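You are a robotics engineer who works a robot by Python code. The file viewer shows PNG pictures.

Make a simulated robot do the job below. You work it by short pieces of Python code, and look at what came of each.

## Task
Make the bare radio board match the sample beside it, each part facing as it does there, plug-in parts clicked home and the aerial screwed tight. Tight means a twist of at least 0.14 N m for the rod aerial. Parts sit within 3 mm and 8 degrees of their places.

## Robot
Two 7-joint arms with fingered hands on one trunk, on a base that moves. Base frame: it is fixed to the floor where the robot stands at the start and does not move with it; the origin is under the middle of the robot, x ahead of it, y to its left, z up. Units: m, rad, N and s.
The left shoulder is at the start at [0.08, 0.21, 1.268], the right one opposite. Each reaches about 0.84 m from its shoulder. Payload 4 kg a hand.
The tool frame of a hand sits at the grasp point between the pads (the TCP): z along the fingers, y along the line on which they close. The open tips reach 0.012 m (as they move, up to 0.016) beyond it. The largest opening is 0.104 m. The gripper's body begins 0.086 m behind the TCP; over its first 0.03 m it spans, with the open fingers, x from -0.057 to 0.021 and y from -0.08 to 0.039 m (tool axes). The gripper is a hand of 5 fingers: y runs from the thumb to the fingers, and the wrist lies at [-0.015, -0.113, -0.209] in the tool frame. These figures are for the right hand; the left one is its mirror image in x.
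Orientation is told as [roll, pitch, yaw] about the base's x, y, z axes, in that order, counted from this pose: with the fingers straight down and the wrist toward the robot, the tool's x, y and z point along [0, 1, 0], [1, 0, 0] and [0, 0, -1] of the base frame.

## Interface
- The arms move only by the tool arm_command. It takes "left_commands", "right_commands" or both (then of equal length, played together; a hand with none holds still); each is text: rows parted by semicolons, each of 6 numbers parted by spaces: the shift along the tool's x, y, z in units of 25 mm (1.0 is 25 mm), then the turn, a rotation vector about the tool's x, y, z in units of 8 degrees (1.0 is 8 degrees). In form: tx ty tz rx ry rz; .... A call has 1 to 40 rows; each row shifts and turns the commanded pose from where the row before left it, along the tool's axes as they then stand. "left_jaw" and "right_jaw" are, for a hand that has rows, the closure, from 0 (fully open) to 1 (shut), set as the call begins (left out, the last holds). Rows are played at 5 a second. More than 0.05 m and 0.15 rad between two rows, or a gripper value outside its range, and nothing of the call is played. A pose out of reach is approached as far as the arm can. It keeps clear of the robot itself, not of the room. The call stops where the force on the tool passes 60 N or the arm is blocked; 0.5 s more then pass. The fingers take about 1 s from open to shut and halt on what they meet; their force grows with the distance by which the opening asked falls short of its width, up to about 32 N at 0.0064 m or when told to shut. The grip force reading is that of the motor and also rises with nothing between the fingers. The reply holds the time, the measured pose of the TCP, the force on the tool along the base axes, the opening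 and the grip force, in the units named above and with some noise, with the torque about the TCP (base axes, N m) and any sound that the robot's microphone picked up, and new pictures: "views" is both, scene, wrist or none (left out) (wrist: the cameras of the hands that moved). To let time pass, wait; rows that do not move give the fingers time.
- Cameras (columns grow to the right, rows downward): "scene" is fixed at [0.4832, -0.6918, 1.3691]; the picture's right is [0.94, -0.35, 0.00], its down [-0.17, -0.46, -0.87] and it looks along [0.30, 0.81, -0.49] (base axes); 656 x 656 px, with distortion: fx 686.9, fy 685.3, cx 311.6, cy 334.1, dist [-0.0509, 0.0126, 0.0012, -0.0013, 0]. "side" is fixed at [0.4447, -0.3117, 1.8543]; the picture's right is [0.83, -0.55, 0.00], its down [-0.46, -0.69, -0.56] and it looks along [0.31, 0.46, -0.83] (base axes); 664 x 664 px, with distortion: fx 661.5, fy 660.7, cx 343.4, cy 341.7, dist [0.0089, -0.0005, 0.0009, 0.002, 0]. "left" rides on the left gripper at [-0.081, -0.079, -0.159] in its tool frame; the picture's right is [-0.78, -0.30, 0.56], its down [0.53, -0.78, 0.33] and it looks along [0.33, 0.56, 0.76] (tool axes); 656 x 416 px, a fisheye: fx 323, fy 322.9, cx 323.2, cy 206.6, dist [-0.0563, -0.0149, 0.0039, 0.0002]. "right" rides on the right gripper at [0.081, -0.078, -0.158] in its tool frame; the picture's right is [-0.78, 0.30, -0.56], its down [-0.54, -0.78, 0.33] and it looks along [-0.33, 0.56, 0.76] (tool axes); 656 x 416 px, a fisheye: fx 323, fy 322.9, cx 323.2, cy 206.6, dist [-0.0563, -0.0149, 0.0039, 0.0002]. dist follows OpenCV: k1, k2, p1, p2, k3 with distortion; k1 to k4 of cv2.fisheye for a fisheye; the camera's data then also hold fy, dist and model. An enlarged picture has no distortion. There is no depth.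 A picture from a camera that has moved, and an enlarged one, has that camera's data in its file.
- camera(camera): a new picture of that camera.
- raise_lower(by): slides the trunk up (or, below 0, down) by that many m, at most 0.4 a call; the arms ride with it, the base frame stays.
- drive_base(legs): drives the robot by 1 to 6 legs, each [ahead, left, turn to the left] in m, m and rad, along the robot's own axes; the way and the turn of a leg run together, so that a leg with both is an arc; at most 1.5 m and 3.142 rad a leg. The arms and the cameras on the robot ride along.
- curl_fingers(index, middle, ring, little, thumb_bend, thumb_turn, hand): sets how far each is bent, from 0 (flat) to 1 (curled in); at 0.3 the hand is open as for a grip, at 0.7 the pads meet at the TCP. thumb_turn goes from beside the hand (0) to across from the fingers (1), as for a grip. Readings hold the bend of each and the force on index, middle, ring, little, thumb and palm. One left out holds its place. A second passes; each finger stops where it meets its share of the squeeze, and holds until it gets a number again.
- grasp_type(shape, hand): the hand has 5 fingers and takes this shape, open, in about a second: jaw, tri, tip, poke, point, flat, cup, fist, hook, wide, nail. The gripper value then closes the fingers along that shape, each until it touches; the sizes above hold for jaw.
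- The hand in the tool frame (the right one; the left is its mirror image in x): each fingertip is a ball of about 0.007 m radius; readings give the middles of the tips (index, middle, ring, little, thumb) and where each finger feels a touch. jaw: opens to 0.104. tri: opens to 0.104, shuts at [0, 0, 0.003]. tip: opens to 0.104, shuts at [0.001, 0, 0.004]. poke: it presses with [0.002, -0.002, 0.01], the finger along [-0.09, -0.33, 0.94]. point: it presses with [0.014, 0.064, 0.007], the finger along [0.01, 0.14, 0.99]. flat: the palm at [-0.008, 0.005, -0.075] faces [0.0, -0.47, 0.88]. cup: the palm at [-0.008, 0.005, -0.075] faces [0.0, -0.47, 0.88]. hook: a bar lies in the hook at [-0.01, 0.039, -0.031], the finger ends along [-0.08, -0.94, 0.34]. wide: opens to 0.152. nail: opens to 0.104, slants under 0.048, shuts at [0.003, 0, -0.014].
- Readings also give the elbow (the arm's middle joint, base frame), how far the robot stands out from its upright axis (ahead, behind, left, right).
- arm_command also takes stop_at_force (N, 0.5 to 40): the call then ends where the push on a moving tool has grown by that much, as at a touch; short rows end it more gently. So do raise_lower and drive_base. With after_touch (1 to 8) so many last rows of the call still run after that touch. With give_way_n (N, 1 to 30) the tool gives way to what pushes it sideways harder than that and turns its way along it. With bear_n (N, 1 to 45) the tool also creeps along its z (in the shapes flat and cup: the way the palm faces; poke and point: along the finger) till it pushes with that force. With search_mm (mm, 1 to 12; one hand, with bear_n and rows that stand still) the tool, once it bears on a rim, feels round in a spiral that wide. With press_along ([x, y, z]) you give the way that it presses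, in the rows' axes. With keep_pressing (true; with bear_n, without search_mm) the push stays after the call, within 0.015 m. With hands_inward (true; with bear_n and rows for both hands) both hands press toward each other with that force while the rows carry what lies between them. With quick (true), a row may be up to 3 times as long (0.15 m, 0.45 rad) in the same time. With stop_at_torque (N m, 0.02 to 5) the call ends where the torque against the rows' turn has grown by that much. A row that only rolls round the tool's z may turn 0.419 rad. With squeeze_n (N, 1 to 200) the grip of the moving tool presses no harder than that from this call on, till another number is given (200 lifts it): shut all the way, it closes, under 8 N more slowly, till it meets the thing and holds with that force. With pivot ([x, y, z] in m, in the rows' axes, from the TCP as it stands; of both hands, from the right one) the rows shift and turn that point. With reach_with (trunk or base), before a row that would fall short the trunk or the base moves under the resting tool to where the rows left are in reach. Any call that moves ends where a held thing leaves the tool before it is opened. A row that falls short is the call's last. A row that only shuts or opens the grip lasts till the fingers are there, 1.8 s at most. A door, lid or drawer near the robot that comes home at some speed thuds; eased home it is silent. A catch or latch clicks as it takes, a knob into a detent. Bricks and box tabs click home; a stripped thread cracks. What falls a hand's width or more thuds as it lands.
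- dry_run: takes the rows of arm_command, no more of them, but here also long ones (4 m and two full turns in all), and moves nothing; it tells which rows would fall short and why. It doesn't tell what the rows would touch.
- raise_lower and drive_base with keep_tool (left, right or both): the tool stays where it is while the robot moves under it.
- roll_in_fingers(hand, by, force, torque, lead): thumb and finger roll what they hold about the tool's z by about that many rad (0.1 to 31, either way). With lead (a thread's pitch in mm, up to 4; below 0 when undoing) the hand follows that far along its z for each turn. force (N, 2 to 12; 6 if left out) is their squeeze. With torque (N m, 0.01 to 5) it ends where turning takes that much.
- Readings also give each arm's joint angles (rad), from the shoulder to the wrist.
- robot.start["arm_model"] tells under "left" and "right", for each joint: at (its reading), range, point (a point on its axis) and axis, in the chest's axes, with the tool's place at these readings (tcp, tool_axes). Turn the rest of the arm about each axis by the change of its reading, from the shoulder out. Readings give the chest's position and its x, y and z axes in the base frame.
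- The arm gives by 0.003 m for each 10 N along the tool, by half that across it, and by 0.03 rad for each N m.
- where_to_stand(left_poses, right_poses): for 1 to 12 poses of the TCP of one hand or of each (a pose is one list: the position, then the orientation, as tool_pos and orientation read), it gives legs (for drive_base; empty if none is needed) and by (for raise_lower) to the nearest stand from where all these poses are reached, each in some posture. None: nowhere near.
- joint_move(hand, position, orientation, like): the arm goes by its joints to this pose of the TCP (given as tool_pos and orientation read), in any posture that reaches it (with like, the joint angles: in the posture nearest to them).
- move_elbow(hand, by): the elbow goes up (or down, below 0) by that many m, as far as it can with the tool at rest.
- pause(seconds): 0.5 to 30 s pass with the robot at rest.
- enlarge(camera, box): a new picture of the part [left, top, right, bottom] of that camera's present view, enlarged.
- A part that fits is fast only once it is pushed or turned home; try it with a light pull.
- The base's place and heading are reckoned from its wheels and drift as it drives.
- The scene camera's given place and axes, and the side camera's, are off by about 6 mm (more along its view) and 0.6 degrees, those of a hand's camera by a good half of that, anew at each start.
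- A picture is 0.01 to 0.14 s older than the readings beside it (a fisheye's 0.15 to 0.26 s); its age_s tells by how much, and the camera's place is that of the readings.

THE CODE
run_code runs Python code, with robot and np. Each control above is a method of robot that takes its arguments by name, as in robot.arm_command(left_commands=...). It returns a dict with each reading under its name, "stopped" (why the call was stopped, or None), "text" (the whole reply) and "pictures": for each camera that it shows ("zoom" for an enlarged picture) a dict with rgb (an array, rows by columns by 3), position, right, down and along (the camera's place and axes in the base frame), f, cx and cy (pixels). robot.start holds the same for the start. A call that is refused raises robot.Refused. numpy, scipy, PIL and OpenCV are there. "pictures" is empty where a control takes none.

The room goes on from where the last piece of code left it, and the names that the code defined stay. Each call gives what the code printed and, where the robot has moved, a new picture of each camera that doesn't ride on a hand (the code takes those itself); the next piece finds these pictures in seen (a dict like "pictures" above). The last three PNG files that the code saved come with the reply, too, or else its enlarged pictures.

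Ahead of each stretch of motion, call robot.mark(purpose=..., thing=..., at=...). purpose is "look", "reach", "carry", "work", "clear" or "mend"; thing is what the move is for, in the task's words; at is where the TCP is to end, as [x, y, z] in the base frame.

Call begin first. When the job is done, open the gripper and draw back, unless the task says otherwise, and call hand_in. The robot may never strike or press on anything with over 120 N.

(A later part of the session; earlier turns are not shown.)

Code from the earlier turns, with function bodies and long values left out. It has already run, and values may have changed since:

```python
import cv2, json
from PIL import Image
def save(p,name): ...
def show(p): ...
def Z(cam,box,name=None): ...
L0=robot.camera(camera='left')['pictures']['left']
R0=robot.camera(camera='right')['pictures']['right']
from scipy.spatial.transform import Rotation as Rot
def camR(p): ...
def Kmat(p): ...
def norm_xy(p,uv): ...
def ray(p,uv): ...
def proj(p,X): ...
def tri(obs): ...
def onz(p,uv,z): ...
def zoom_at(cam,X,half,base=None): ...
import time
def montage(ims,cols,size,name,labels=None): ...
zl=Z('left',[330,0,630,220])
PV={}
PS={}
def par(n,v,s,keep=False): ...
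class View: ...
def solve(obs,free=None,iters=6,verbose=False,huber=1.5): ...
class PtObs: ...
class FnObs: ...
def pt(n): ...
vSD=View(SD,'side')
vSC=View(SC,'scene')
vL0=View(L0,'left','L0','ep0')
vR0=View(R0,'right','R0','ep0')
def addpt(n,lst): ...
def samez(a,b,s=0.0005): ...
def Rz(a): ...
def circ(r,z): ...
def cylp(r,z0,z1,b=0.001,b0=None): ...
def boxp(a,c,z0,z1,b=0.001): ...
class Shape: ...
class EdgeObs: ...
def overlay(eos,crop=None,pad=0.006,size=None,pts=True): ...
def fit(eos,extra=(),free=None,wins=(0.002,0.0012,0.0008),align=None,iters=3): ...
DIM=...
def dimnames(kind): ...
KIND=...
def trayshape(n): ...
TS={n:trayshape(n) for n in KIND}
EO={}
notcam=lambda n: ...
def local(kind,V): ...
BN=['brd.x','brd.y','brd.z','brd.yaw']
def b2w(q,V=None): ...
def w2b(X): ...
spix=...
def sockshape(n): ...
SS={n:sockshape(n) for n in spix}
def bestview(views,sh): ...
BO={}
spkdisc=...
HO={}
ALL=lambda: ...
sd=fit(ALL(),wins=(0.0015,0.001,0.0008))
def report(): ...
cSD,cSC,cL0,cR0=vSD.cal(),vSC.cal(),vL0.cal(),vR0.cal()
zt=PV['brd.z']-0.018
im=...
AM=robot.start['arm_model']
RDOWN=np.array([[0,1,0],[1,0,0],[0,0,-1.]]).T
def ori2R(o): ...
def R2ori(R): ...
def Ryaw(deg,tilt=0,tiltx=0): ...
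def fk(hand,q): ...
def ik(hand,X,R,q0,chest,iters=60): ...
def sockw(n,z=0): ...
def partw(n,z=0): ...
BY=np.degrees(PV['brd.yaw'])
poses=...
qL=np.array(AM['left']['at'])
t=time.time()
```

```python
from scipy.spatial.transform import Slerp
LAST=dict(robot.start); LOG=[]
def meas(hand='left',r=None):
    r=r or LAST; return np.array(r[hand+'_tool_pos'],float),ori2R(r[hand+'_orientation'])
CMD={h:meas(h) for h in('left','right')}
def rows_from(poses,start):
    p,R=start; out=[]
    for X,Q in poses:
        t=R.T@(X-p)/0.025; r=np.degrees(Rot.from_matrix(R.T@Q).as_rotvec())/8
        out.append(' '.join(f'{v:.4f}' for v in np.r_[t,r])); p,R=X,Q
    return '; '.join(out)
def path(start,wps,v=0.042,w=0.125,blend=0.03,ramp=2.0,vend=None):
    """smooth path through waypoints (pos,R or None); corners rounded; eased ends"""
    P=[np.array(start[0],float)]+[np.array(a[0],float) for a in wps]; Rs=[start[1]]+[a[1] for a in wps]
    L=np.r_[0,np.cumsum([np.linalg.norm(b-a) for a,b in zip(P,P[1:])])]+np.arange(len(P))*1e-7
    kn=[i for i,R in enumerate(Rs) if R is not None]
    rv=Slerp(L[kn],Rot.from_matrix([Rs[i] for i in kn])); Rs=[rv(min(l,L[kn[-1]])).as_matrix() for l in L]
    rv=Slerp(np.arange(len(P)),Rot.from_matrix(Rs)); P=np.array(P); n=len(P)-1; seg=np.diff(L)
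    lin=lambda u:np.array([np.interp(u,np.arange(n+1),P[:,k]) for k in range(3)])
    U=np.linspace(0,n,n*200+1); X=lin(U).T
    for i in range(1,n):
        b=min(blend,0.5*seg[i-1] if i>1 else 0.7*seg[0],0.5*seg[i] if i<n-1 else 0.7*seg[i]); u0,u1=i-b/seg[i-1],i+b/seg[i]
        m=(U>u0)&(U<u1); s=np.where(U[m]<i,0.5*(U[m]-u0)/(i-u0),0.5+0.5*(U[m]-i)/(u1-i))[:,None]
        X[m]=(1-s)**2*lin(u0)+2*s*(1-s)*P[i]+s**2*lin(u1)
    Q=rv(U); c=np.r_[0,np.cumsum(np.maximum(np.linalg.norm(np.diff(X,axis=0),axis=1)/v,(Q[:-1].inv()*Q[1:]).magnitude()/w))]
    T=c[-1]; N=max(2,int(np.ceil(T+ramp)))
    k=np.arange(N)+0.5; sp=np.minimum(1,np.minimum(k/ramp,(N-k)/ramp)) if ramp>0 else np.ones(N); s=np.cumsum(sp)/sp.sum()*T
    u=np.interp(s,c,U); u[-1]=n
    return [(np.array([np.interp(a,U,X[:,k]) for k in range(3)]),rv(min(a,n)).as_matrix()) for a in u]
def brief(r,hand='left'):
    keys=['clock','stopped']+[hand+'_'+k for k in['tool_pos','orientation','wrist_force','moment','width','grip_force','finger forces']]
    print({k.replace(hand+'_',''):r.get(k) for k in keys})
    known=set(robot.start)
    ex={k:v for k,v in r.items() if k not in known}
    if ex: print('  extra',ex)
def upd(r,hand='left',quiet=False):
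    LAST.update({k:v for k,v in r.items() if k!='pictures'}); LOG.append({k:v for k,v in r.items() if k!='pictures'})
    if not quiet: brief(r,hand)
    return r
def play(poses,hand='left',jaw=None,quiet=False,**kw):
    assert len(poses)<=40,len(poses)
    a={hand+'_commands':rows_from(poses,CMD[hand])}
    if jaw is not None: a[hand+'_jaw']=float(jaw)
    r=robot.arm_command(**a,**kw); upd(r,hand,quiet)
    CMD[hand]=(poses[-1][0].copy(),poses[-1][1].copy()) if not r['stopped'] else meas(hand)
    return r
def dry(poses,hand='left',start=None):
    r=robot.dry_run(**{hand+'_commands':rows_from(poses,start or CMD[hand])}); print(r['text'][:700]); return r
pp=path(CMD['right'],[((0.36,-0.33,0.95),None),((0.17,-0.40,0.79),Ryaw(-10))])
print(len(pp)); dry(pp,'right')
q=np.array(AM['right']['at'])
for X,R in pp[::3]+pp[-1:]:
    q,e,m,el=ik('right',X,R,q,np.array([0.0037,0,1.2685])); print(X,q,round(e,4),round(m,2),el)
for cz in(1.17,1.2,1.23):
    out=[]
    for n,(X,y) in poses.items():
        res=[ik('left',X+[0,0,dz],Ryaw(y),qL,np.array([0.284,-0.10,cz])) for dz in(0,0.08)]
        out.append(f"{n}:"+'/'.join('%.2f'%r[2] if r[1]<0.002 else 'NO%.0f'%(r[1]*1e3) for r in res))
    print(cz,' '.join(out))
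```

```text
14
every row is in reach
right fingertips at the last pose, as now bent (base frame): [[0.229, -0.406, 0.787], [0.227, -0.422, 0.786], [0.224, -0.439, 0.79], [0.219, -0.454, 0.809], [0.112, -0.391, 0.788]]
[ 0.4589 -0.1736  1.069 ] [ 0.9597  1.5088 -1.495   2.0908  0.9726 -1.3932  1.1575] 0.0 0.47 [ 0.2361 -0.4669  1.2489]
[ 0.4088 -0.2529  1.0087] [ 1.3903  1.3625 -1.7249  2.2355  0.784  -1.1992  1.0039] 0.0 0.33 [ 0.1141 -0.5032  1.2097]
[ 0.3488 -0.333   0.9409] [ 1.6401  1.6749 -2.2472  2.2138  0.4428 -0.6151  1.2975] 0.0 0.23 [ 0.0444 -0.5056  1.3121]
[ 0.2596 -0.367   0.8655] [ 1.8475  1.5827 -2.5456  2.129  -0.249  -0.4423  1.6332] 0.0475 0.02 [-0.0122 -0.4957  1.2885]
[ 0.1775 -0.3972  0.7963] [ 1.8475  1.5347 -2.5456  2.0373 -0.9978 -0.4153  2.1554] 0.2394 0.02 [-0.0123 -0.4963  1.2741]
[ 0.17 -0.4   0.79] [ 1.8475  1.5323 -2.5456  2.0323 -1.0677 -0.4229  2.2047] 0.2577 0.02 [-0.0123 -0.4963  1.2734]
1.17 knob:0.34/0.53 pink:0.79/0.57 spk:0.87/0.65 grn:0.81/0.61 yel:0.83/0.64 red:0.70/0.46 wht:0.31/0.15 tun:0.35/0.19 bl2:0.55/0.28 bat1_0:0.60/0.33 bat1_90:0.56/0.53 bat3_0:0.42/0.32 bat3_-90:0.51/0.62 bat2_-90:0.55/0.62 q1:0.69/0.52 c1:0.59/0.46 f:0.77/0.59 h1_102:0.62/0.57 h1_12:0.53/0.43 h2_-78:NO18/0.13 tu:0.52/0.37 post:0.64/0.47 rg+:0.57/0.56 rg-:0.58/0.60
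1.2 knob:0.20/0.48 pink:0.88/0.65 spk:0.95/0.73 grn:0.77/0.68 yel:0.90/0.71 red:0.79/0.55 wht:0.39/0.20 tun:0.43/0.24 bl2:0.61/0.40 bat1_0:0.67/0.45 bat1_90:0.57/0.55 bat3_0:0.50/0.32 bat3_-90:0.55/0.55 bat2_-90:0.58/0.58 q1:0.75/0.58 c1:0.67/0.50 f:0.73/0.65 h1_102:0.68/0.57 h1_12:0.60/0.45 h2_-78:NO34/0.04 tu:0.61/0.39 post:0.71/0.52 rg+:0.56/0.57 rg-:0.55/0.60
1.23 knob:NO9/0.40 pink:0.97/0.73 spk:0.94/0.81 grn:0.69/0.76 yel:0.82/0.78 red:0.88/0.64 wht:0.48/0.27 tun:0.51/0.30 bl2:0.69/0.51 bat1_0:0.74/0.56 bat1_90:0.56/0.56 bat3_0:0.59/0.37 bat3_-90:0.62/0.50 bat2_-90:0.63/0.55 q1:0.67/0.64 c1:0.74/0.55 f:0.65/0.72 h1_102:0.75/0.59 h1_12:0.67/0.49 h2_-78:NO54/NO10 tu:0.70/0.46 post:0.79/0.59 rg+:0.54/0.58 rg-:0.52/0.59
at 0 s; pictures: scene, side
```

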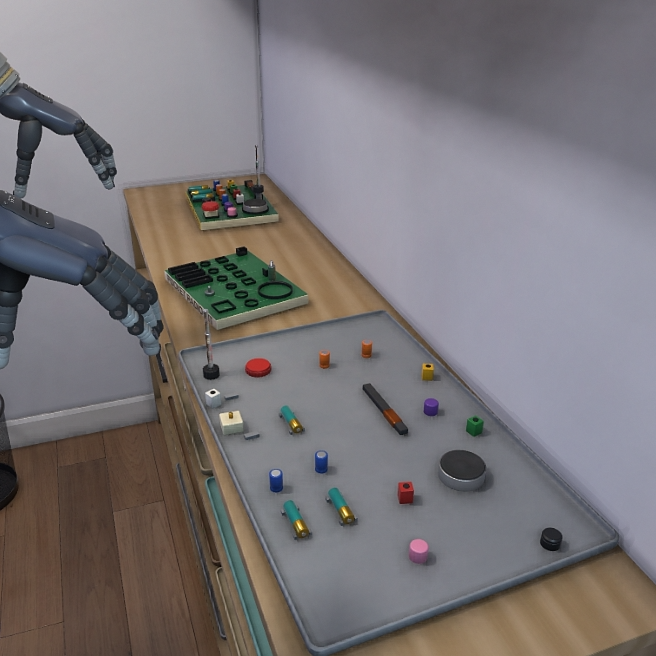

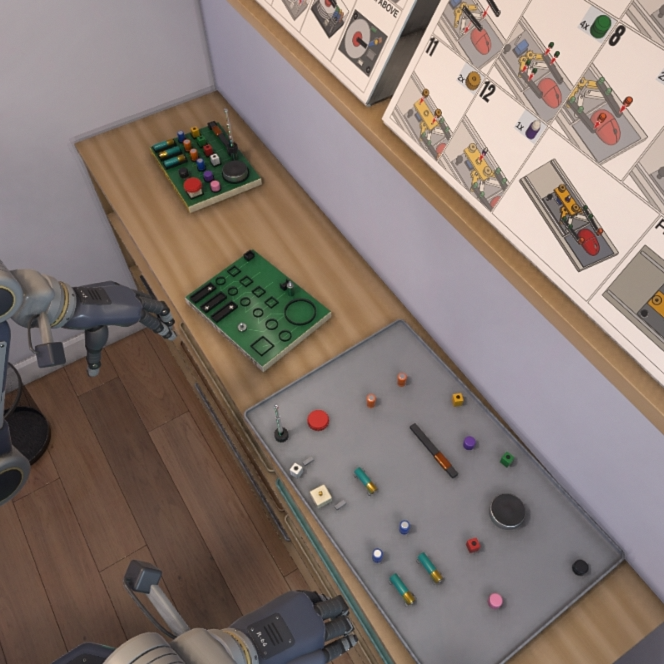

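```python
print('base corners',tri([(cL0,(557,340)),(cR0,(72,322))]),tri([(cL0,(606,303)),(cR0,(125,353))]))
pp=path(CMD['right'],[((0.36,-0.32,0.95),None),((0.19,-0.40,0.80),Ryaw(-10))])
robot.mark(purpose='clear',thing='right arm, out of the way of the tray',at=[0.19,-0.40,0.80])
r=play(pp,'right'); print(r['right_elbow'],r['right_joint angles'],r['stands out'],r['chest position'])
robot.mark(purpose='reach',thing='radio parts on the tray',at=[0.759,0.187,0.99])
r=upd(robot.drive_base(legs=[[0.28,-0.10,0.0]])); print(r['text'])
```

```text
base corners (array([0.2485, 0.1007, 0.1745]), [np.float64(0.0017514541748159362), np.float64(0.0017514541748158885)]) (array([ 0.2573, -0.101 ,  0.2055]), [np.float64(0.008361595766333392), np.float64(0.00836159576633331)])
{'clock': 3.2, 'stopped': None, 'tool_pos': [0.1909, -0.4022, 0.799], 'orientation': [0.0, -0.007, -0.169], 'wrist_force': [0.1, -0.6, -0.7], 'moment': [0.01, -0.01, 0.01], 'width': 0.1034, 'grip_force': 0.0, 'finger forces': [0.1, 0.1, 0.0, 0.0, 0.1, 0.1]}
  extra {"right joints allow a turn about the tool's z of": [2.793, -0.873]}
[0.0299, -0.0989, 0.9898] [1.096, -0.349, 0.36, 1.881, 0.756, -1.372, -1.339] [0.554, 0.27, 0.349, 0.467] [0.0022, -0.0004, 1.2665]
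{'clock': 5.9, 'stopped': None, 'tool_pos': [0.7629, 0.1851, 1.0708], 'orientation': [0.001, 0.001, -0.002], 'wrist_force': [0.3, -0.4, 0.2], 'moment': [0.01, -0.02, 0.02], 'width': 0.1039, 'grip_force': 0.1, 'finger forces': [0.0, 0.0, 0.0, 0.0, 0.1, 0.1]}
clock: 5.9
left_tool_pos: [0.7629, 0.1851, 1.0708]
left_orientation: [0.001, 0.001, -0.002]
left_wrist_force: [0.3, -0.4, 0.2]
left_moment: [0.01, -0.02, 0.02]
left_width: 0.1039
left_grip_force: 0.1
left_shape: jaw
left_bend: [0.3, 0.3, 0.3, 0.3, 0.3, 0.97]
left_finger forces: [0.0, 0.0, 0.0, 0.0, 0.1, 0.1]
left_fingertips: [[-0.0056, 0.0585, 0.0029], [0.0104, 0.0589, 0.0043], [0.0277, 0.0596, 0.0002], [0.0437, 0.0569, -0.0185], [0.0005, -0.0599, 0.0018]]
left_joint angles: [0.351, 0.628, -0.045, 1.972, 0.227, -1.967, -0.148]
left_elbow: [0.5123, 0.167, 1.0126]
right_tool_pos: [0.4749, -0.5025, 0.7982]
right_orientation: [-0.002, -0.005, -0.171]
right_wrist_force: [0.3, 0.1, 0.4]
right_moment: [0.01, 0.02, 0.01]
right_width: 0.1034
right_grip_force: 0.0
right_shape: jaw
right_bend: [0.3, 0.3, 0.3, 0.3, 0.3, 0.97]
right_finger forces: [0.0, 0.1, 0.0, 0.0, 0.0, 0.0]
right_fingertips: [[0.0053, 0.0582, 0.003], [-0.0114, 0.0589, 0.0035], [-0.0276, 0.0594, -0.0006], [-0.0431, 0.0577, -0.0188], [0.0002, -0.0588, 0.0016]]
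right_joint angles: [1.094, -0.349, 0.36, 1.883, 0.752, -1.374, -1.337]
right_elbow: [0.315, -0.2019, 0.9921]
trunk travel left (down, up): [-0.642, 0.198]
robot x, y, heading: [0.2835, -0.1037, -0.004]
stands out: [0.554, 0.27, 0.349, 0.467]
chest position: [0.2857, -0.1007, 1.2674]
chest axes: [[1.0, -0.0009, -0.0015], [0.0009, 1.0, -0.0001], [0.0015, 0.0001, 1.0]]
at 6 s; pictures: scene, side
```

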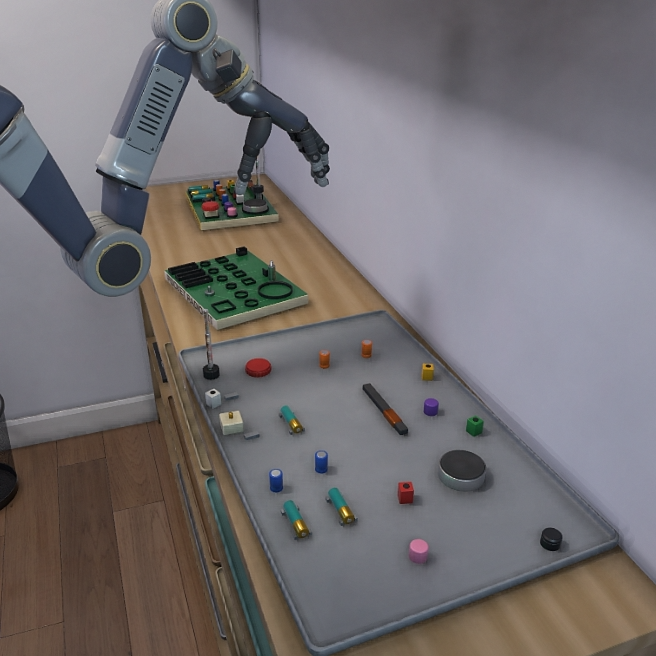

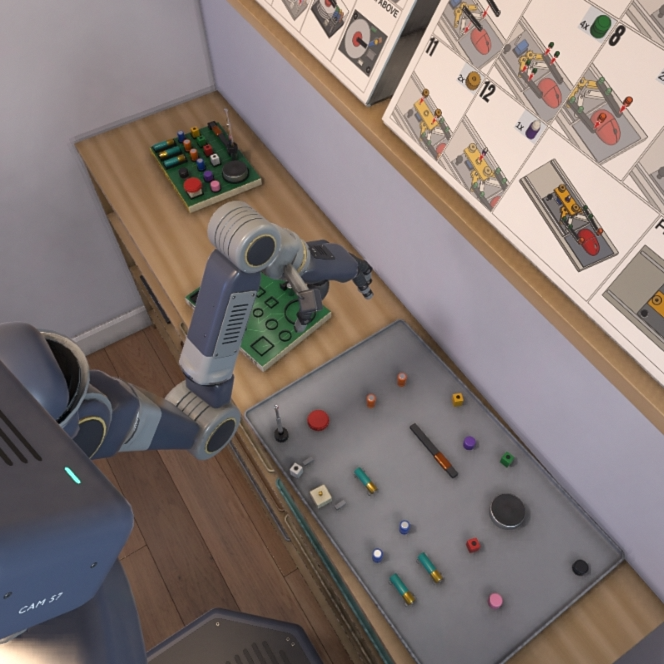

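```python
for i,s in enumerate([0.01,0.01,0.02]): PS[f'ep0.{i}']=s
SHOTS={}
def shoot(shapes,name=None,half=None,ep=None):
    name=name or f'S{len(SHOTS)}'
    p=robot.camera(camera='left')['pictures']['left']; v=View(p,'left',name,ep); c=v.cal(); out={}
    for sh in shapes:
        X=sh.fn(PV); uv=v.proj(X); m=(uv.min(0)+uv.max(0))/2; h=half or max(28,(uv.max(0)-uv.min(0)).max()/2+14)
        if m[0]<15 or m[0]>641 or m[1]<12 or m[1]>404: continue
        z=zoom_at('left',X.mean(0),h,c); out[sh.name]=EdgeObs(View(z,'left',name,ep),sh)
    SHOTS[name]=dict(view=v,eo=out,tool=meas(),r=dict(LAST)); return name
CMD['left']=meas()
s1=shoot([TS[n] for n in['or1','or2','yel','pur','grn','red','pink','bl1','bl2','wht','dial','tun']])
robot.mark(purpose='reach',thing='yellow can',at=[0.763,0.185,0.996])
r=upd(robot.raise_lower(by=-0.075)); print(r['chest position'],r['left_elbow'])
r=upd(robot.grasp_type(shape='tip',hand='left')); print(r['left_fingertips'],r['left_bend'])
CMD['left']=meas()
s2=shoot([TS[n] for n in['or1','or2','yel','pur','grn','red','pink','bl1','bl2','wht','dial','tun']])
Image.fromarray(np.vstack([SHOTS[s1]['view'].p['rgb'],SHOTS[s2]['view'].p['rgb']])).save('z1.png')
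X=meas()[0]
montage([zoom_at('scene',X+[0,0,0.04],85,cSC)['rgb'],zoom_at('side',X+[0,0,0.04],85,cSD)['rgb']],2,656,'z2.png')
es=list(SHOTS[s1]['eo'].values())+list(SHOTS[s2]['eo'].values())
for e in es: e.align(0.008); e.find(0.002)
montage([overlay([e],True,size=200,pad=0.012) for e in es],6,200,'z3.png',[e.sh.name for e in es])
```

```text
{'clock': 7.4, 'stopped': None, 'tool_pos': [0.7626, 0.1862, 0.9972], 'orientation': [0.001, 0.001, -0.001], 'wrist_force': [0.5, 0.8, -0.1], 'moment': [0.0, 0.0, -0.03], 'width': 0.1039, 'grip_force': 0.0, 'finger forces': [0.1, 0.0, 0.0, 0.0, 0.0, 0.1]}
[0.2854, -0.1015, 1.1932] [0.5145, 0.1667, 0.94]
{'clock': 8.3, 'stopped': None, 'tool_pos': [0.7619, 0.1862, 0.9949], 'orientation': [0.001, 0.001, -0.001], 'wrist_force': [-0.7, 0.0, 0.8], 'moment': [0.04, 0.0, 0.01], 'width': 0.1034, 'grip_force': 0.0, 'finger forces': [0.0, 0.0, 0.0, 0.0, 0.0, 0.0]}
[[-0.0014, 0.0582, 0.0034], [0.0091, -0.0031, -0.0413], [0.0251, -0.0074, -0.0503], [0.0368, -0.0091, -0.0562], [0.0005, -0.0599, 0.0018]] [0.31, 0.9, 0.92, 0.92, 0.3, 0.97]
at 8 s; pictures: scene, side, z1.png, z2.png, z3.png
```

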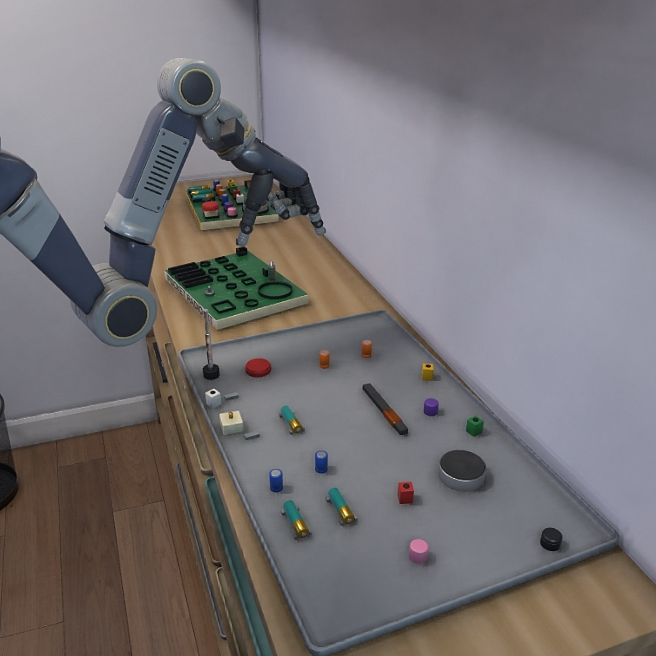

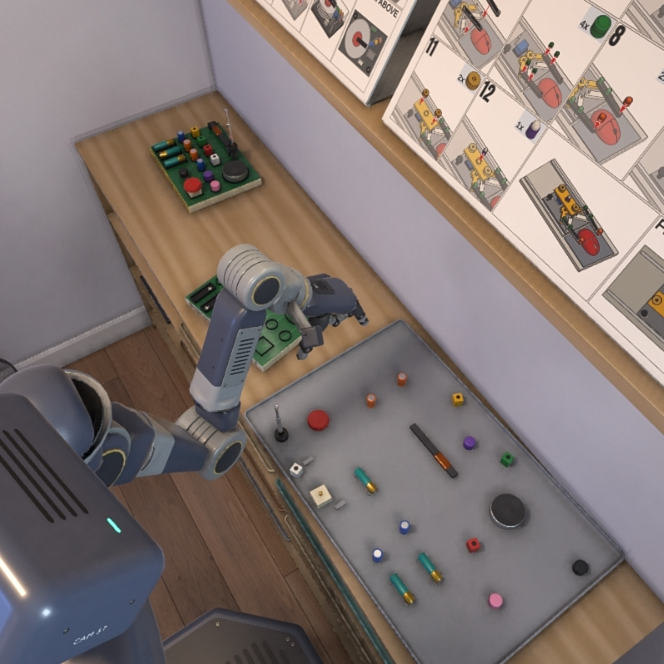

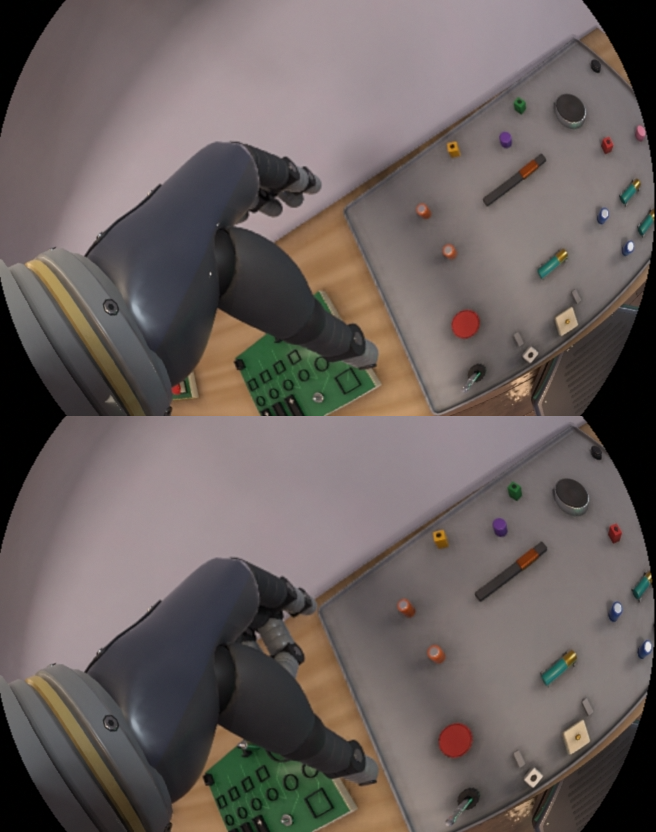

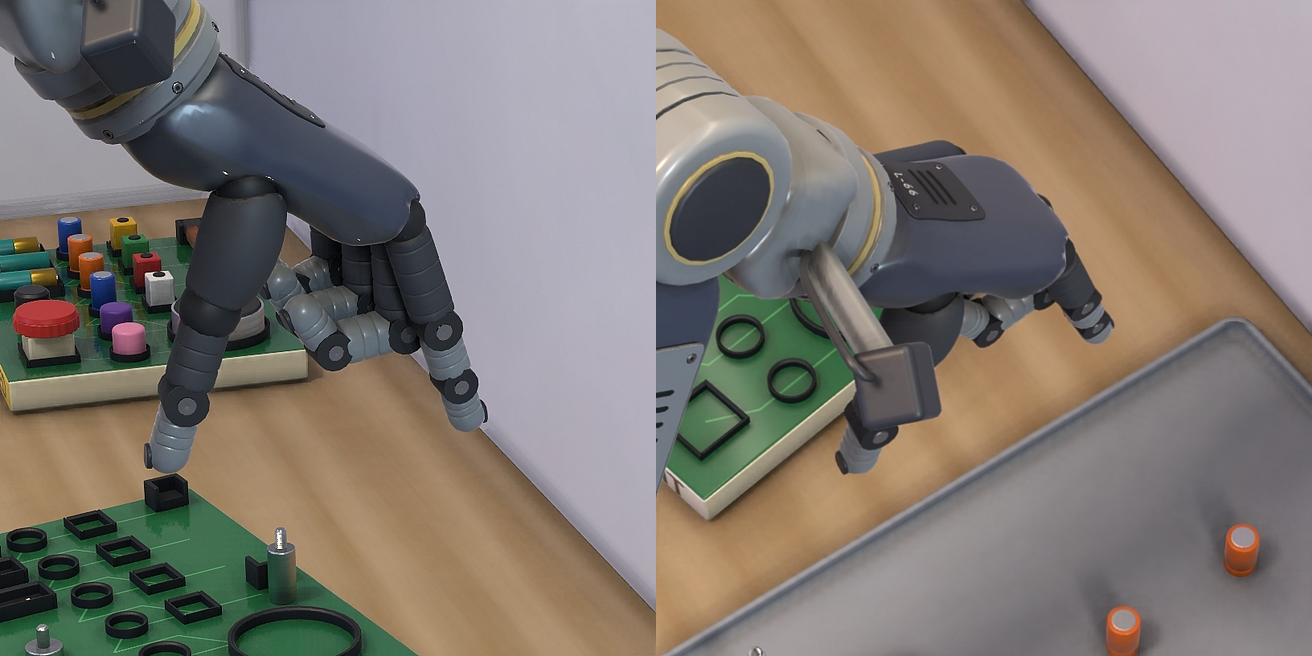

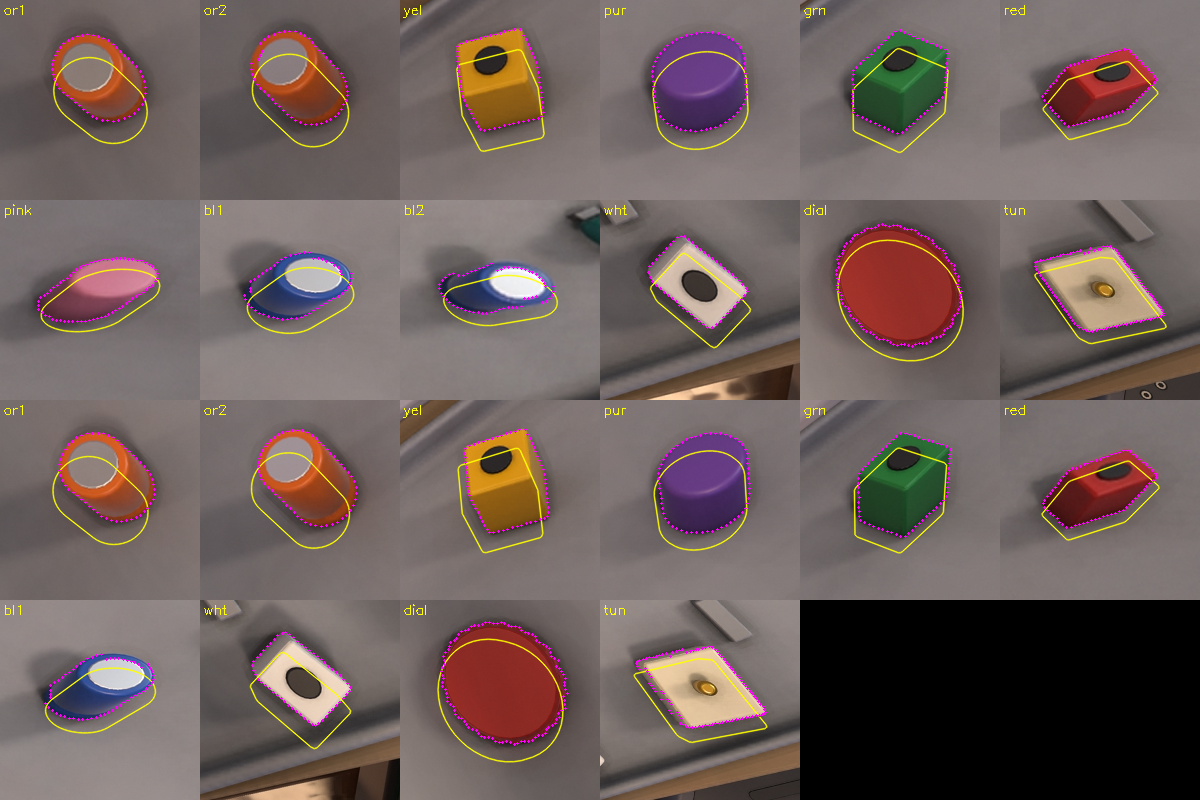

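```python
for n in list(PS):
    if n[0] in 'SLR' and n[1].isdigit(): PS[n]=0.0007 if '.t' in n else 0.002
_vinit=View.__init__
def _vi(s,p,cam,shot=None,ep=None):
    if shot is not None:
        for i in range(3): par(f'{shot}.t{i}',0,0.0007,True); par(f'{shot}.r{i}',0,0.002,True)
    _vinit(s,p,cam,shot,ep)
View.__init__=_vi
del SHOTS[s1]['eo']['bl2']
SH=lambda:[e for s in SHOTS.values() for e in s['eo'].values()]
ALL=lambda:list(BO.values())+list(EO.values())+list(HO.values())+SH()
for e in ALL():e.robust0=False
solve(ALL(),iters=4)
for e in ALL():e.robust0=True
sd=fit(ALL(),wins=(0.001,0.0008))
def camrep():
    for cam in ['side','scene','left']: print(cam,np.array([PV[f'{cam}.t{i}'] for i in range(3)])*1000,np.degrees([PV[f'{cam}.r{i}'] for i in range(3)]))
    for s in SHOTS: print(s,np.array([PV[f'{s}.t{i}'] for i in range(3)])*1000,np.degrees([PV[f'{s}.r{i}'] for i in range(3)]))
camrep(); print([PV[f'ep0.{i}'] for i in range(3)]); report()
print({n:round(sd[n]*1e3,2) for n in['tray.z','brd.x','brd.y','brd.z','brd.b','or1.x','or1.y']})
# fingertip balls
u=np.random.RandomState(0).randn(400,3); 
k=np.arange(600)+.5; ph=np.arccos(1-2*k/600); th=np.pi*(1+5**.5)*k; SPH=np.c_[np.cos(th)*np.sin(ph),np.sin(th)*np.sin(ph),np.cos(ph)]
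def toolpose_of(view,V=None):
    """tool pose implied by a left-camera shot (reading + that shot's noise)"""
    V=V or PV
    t=np.array([V[f'{view.shot}.t{i}'] for i in range(3)]); r=np.array([V[f'{view.shot}.r{i}'] for i in range(3)])
    R=cv2.Rodrigues(r)[0]@view.R0; o=view.o0+view.R0.T@t
    Rt=R.T@MR; return o-Rt@MP,Rt
Rt=ori2R(robot.start['left_orientation']); MR=camR(L0)@Rt; MP=Rt.T@(L0['position']-np.array(robot.start['left_tool_pos'])); print(MR,MP)
for s in SHOTS.values():
    p,R=s['tool']; print(camR(s['view'].p)@R-MR, R.T@(s['view'].p['position']-p))
X,R=meas(); tips=np.array(LAST['left_fingertips'])
ims=[]
for cam,base in[('left',SHOTS[s2]['view'].cal()),('scene',vSC.cal()),('side',vSD.cal())]:
    for i in(0,4):
        c=X+R@tips[i]; z=zoom_at(cam,c,30,base); v=View(z,cam,s2 if cam=='left' else None)
        e=EdgeObs(v,Shape('tip',lambda V,c=c:c+0.007*SPH,[])); ims.append(overlay([e],True,size=330,pad=0.012))
montage(ims,3,330,'z1.png')
```

```text
side [  8.1298  -0.8074 -10.7162] [-0.2002  0.1736 -0.4054]
scene [1.9377 2.0362 2.8052] [ 0.6024  0.3495 -0.1073]
left [-2.169   1.4845  2.3799] [ 0.0854  0.0707 -0.1548]
S0 [ 0.7789 -0.0537  0.7485] [ 0.0241 -0.0563 -0.0021]
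S1 [-0.7407  0.2547 -0.6578] [ 0.0143  0.0204 -0.0577]
[np.float64(0.001447636362359747), np.float64(-0.0006709946533900239), np.float64(-0.002144981456931291)]
cap 7.95 25.2; tr 10.05 18.15; spk 28.21 18.08; knob 10.98 16.13; dial 19.68 11.33; nut 12.34 13.65; can 15.79 20.9; tun 27.69 17.65; bat 6.94 48.97; fer 12.76 118.09; 
tray.z 0.7852327935809774 brd [np.float64(0.7484), np.float64(0.4523), np.float64(0.8019), np.float64(0.2019)] 11.568205235022244 0.18268908965404593 0.23882163415607613
or1 0.8121 0.1439 0.0; or2 0.8858 0.1488 0.0; bl1 0.7219 -0.0782 -0.0; bl2 0.6588 -0.0908 0.0; yel 0.9454 0.0583 -25.2; grn 0.9412 -0.081 12.5; red 0.7962 -0.1626 -15.7; wht 0.6276 0.105 22.4; pur 0.908 -0.0202 0.0; pink 0.7693 -0.2466 0.0; spk 0.8799 -0.1505 -0.0; knob 0.9146 -0.2827 -0.0; dial 0.7125 0.1686 0.0; nut 0.6417 0.1798 -0.0; tun 0.6381 0.0433 -4.6; bat1 0.7173 0.025 -87.0; bat2 0.7183 -0.1513 -89.8; bat3 0.6623 -0.1529 -88.6; fer 0.8489 0.0063 -88.6; 
c1 -13.54 98.8; c2 -13.58 59.74; c3 -13.59 20.72; c4 -13.6 -18.37; q1 22.56 98.88; q2 22.54 59.85; q3 22.53 20.82; q4 22.51 -18.29; t1 -13.63 -59.46; t2 -13.62 -98.47; sp 46.5 -77.43; tu -60.64 -84.37; h1 -59.63 98.9; h2 -59.64 64.9; h3 -59.64 30.82; f1 70.7 105.71; f2 70.61 -8.12; post 66.38 -29.57; pot -59.89 -24.61; 
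{'tray.z': np.float64(3.96), 'brd.x': np.float64(3.34), 'brd.y': np.float64(3.99), 'brd.z': np.float64(3.9), 'brd.b': np.float64(1.39), 'or1.x': np.float64(2.88), 'or1.y': np.float64(2.79)}
[[-0.7773 -0.2962  0.555 ]
 [ 0.5337 -0.7775  0.3326]
 [ 0.333   0.5547  0.7625]] [-0.0813 -0.0789 -0.1579]
[[ 0.0002 -0.0004  0.0001]
 [ 0.0004  0.0002 -0.0002]
 [-0.0001  0.0001 -0.    ]] [-0.0802 -0.0783 -0.1584]
[[-0.      0.0003  0.0002]
 [ 0.0003  0.0008  0.0013]
 [-0.0006  0.0012 -0.0007]] [-0.0827 -0.0785 -0.1582]
at 8 s; pictures: z1.png
```

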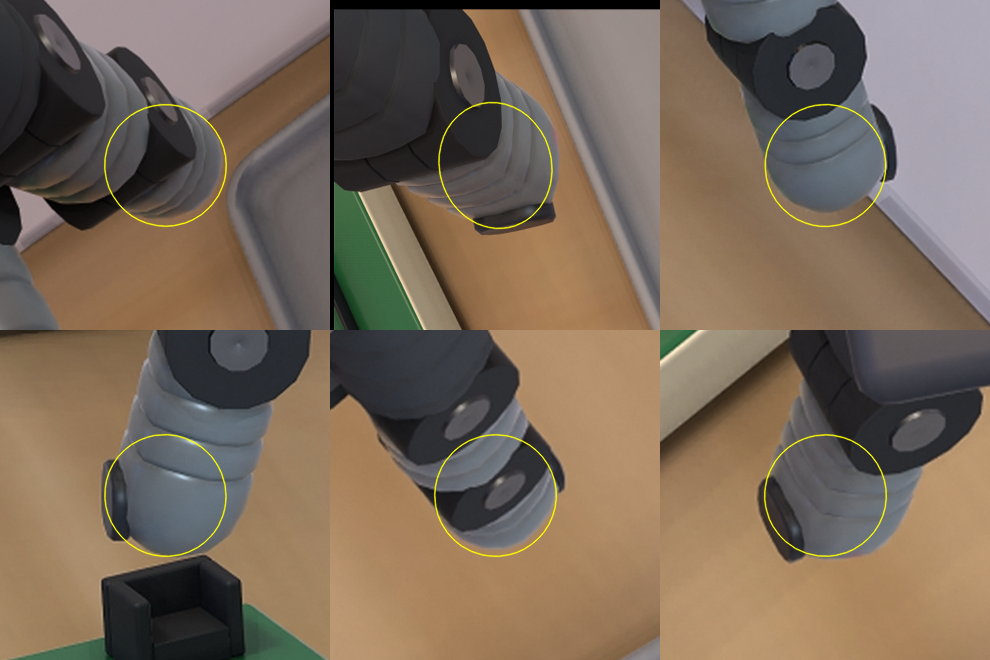

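```python
cSD,cSC=vSD.cal(),vSC.cal()
wa=Z('side',[400,300,520,420]); wb=Z('side',[520,440,664,620]); wc=Z('scene',[520,440,656,600]); wd=Z('side',[250,130,400,300])
vs=[View(wa,'side'),View(wb,'side'),View(wc,'scene'),View(wd,'side')]
ims=[]
for v in vs:
    im=v.p['rgb'].copy()
    for x,col in[(0.97,(255,0,0)),(0.98,(255,255,0)),(0.99,(0,255,0)),(1.0,(0,255,255)),(1.01,(0,0,255))]:
        uv=v.proj([[x,y,0.784] for y in np.arange(-0.45,1.1,0.01)])
        for q in uv: cv2.circle(im,(int(q[0]),int(q[1])),1,col,-1)
    ims.append(im)
montage(ims,2,664,'z1.png'); print(PV['fer.t'],PV['fer.z'],PV['bat.z'])
```

```text
0.008405667196186087 0.00038453408901692384 3.11625026830507e-05
at 8 s; pictures: z1.png
```

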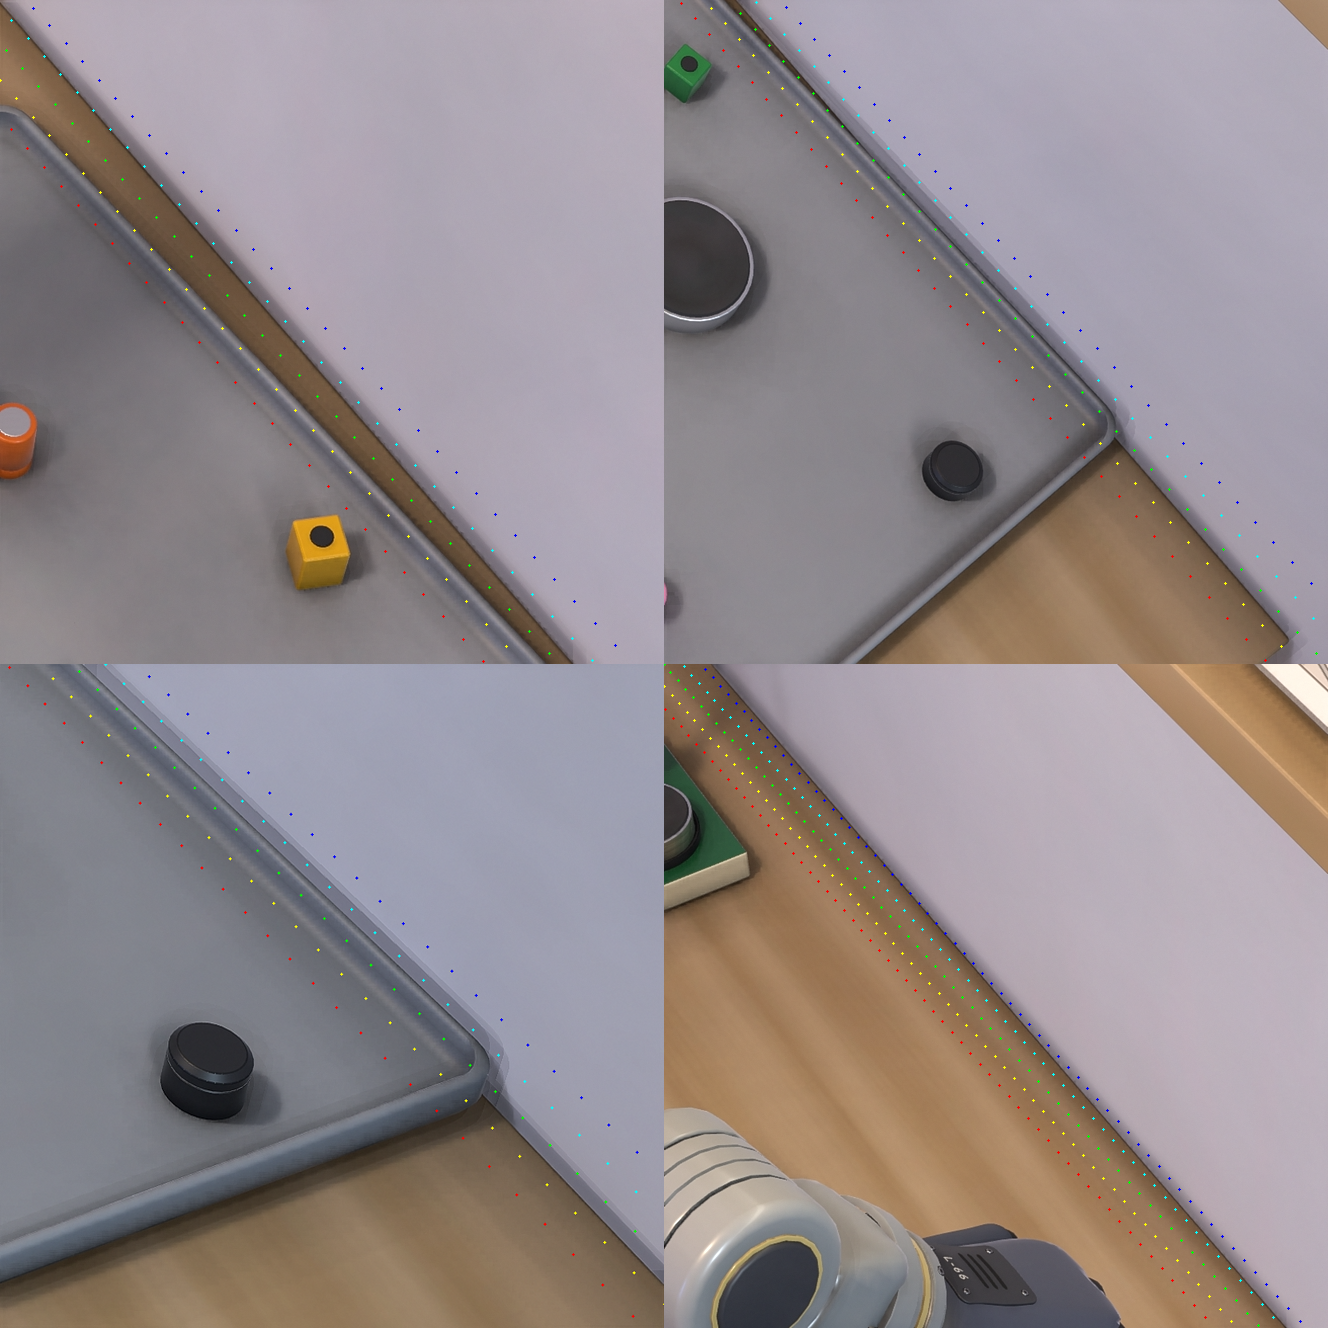

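```python
wa=Z('side',[170,20,270,120]); wb=Z('scene',[215,95,315,195])
montage([wa['rgb'],wb['rgb']],2,664,'z1.png')
```

```text
at 8 s; pictures: z1.png
```

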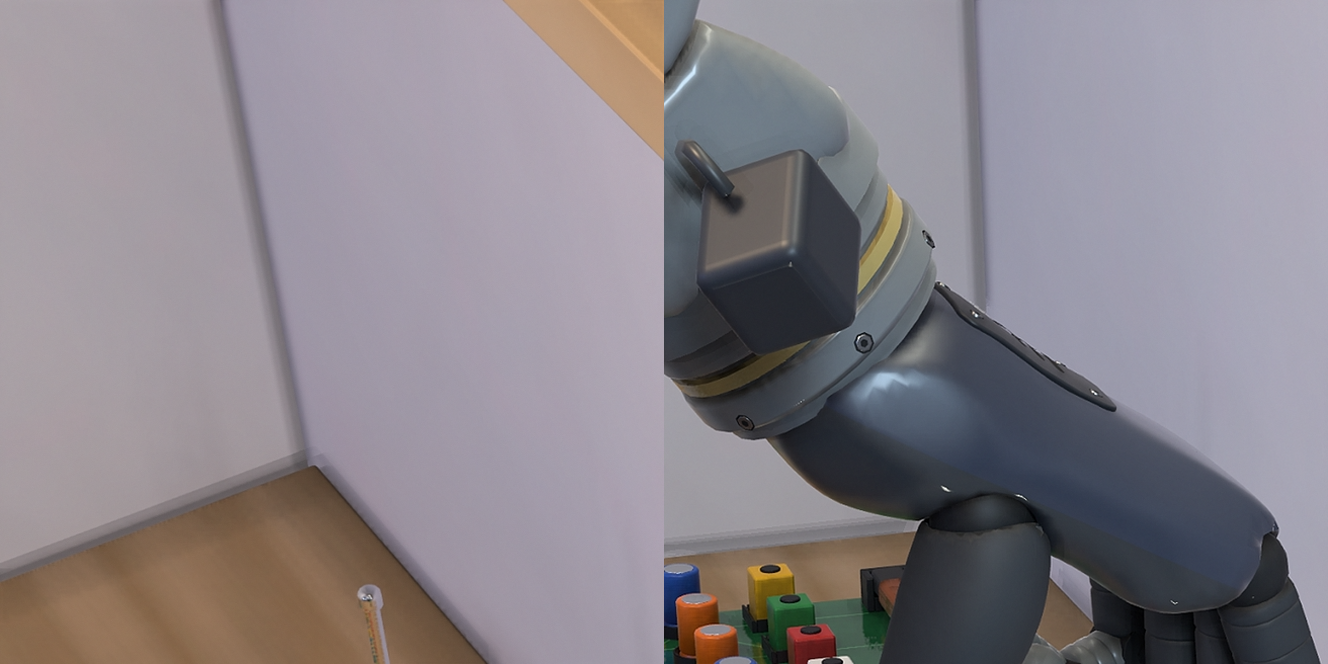

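```python
a_=View(wa,'side').cal(); b_=View(wb,'scene').cal()
o1,d1=ray(a_,(263,220)); o2,d2=ray(b_,((981-664)*656/664,150))
t=np.linalg.solve(np.c_[d1[:2],-d2[:2]],(o2-o1)[:2]); print('corner',o1+t[0]*d1)
print('table corner',onz(a_,(317,466),0.784))
cR0=vR0.cal()
for uv in[(480,168),(550,130),(620,85)]: print(onz(cR0,uv,0))
zz=View(zl,'left','L0','ep0').cal(); print(onz(zz,(480,224),0),onz(zz,(574,2),0), onz(zz,(378,224),0.784))
```

```text
corner [1.0268 1.171  0.8759]
table corner [1.0205 1.1465 0.784 ]
[ 2.7988 -2.1155  0.    ]
[ 9.2951 -7.4838  0.    ]
[-4.2326  3.6317  0.    ]
[ 1.6281 -1.4856  0.    ] [ 2.2499 -2.3182  0.    ] [ 0.9796 -0.4039  0.784 ]
at 8 s; pictures: none, as the robot has not moved
```

```python
def jawfor(w): return float(np.clip(1-w/0.104,0,1))
def ordered_fit(extra=()):
    return fit(ALL()+list(extra),wins=(0.001,0.0008))
yaw=np.degrees(PV['red.yaw']); Rg=Ryaw(yaw); X=partw('red',0.039)
pp=path(CMD['left'],[(X+[0,0.03,0.05],Rg),(X,Rg)],blend=0.04); print(len(pp)); dry(pp)
robot.mark(purpose='reach',thing='red can',at=partw('red',0.019).round(4).tolist())
r=play(pp,jaw=jawfor(0.032)); print(r['left_fingertips'],r['left_joint angles'],r['left_elbow'],r['chest position'],CMD['left'][0])
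s=shoot([TS[n] for n in['red','pink','bat2','bat3','knob','spk']])
def look3(X,name='z1.png',hs=45,hl=75,draw=None):
    out=[]
    for cam,base,h in[('scene',vSC.cal(),hs),('side',vSD.cal(),hs),('left',SHOTS[list(SHOTS)[-1]]['view'].cal(),hl)]:
        out.append(zoom_at(cam,X,h,base))
    montage([o['rgb'] for o in out],3,560,name); return out
zs=look3(partw('red',0.035),hs=60)
save(SHOTS[s]['view'].p,'z2.png')
es=list(SHOTS[s]['eo'].values())
for e in es: e.align(0.004); e.find(0.002)
montage([overlay([e],True,size=250,pad=0.012) for e in es],6,250,'z3.png',[e.sh.name for e in es])
```

```text
12
every row is in reach
left fingertips at the last pose, as now bent (base frame): [[0.851, -0.181, 0.823], [0.794, -0.154, 0.868], [0.795, -0.138, 0.876], [0.797, -0.126, 0.882], [0.739, -0.148, 0.824]]
{'clock': 11.7, 'stopped': None, 'tool_pos': [0.7971, -0.1651, 0.8262], 'orientation': [-0.002, 0.0, -0.272], 'wrist_force': [-0.1, -0.1, -0.1], 'moment': [0.03, -0.02, -0.02], 'width': 0.032, 'grip_force': 0.1, 'finger forces': [0.1, 0.0, 0.0, 0.1, 0.0, 0.1]}
  extra {"left joints allow a turn about the tool's z of": [2.269, -1.92]}
[[0.0004, 0.0235, 0.0042], [0.009, -0.0036, -0.0467], [0.0249, -0.007, -0.0549], [0.0372, -0.0079, -0.0606], [0.0002, -0.0239, 0.002]] [-0.326, 0.511, -0.41, 1.426, -0.087, -1.316, 0.475] [0.4899, 0.0747, 0.9216] [0.2857, -0.1018, 1.192] [ 0.7962 -0.1626  0.8242]
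at 12 s; pictures: scene, side, z1.png, z2.png, z3.png
```

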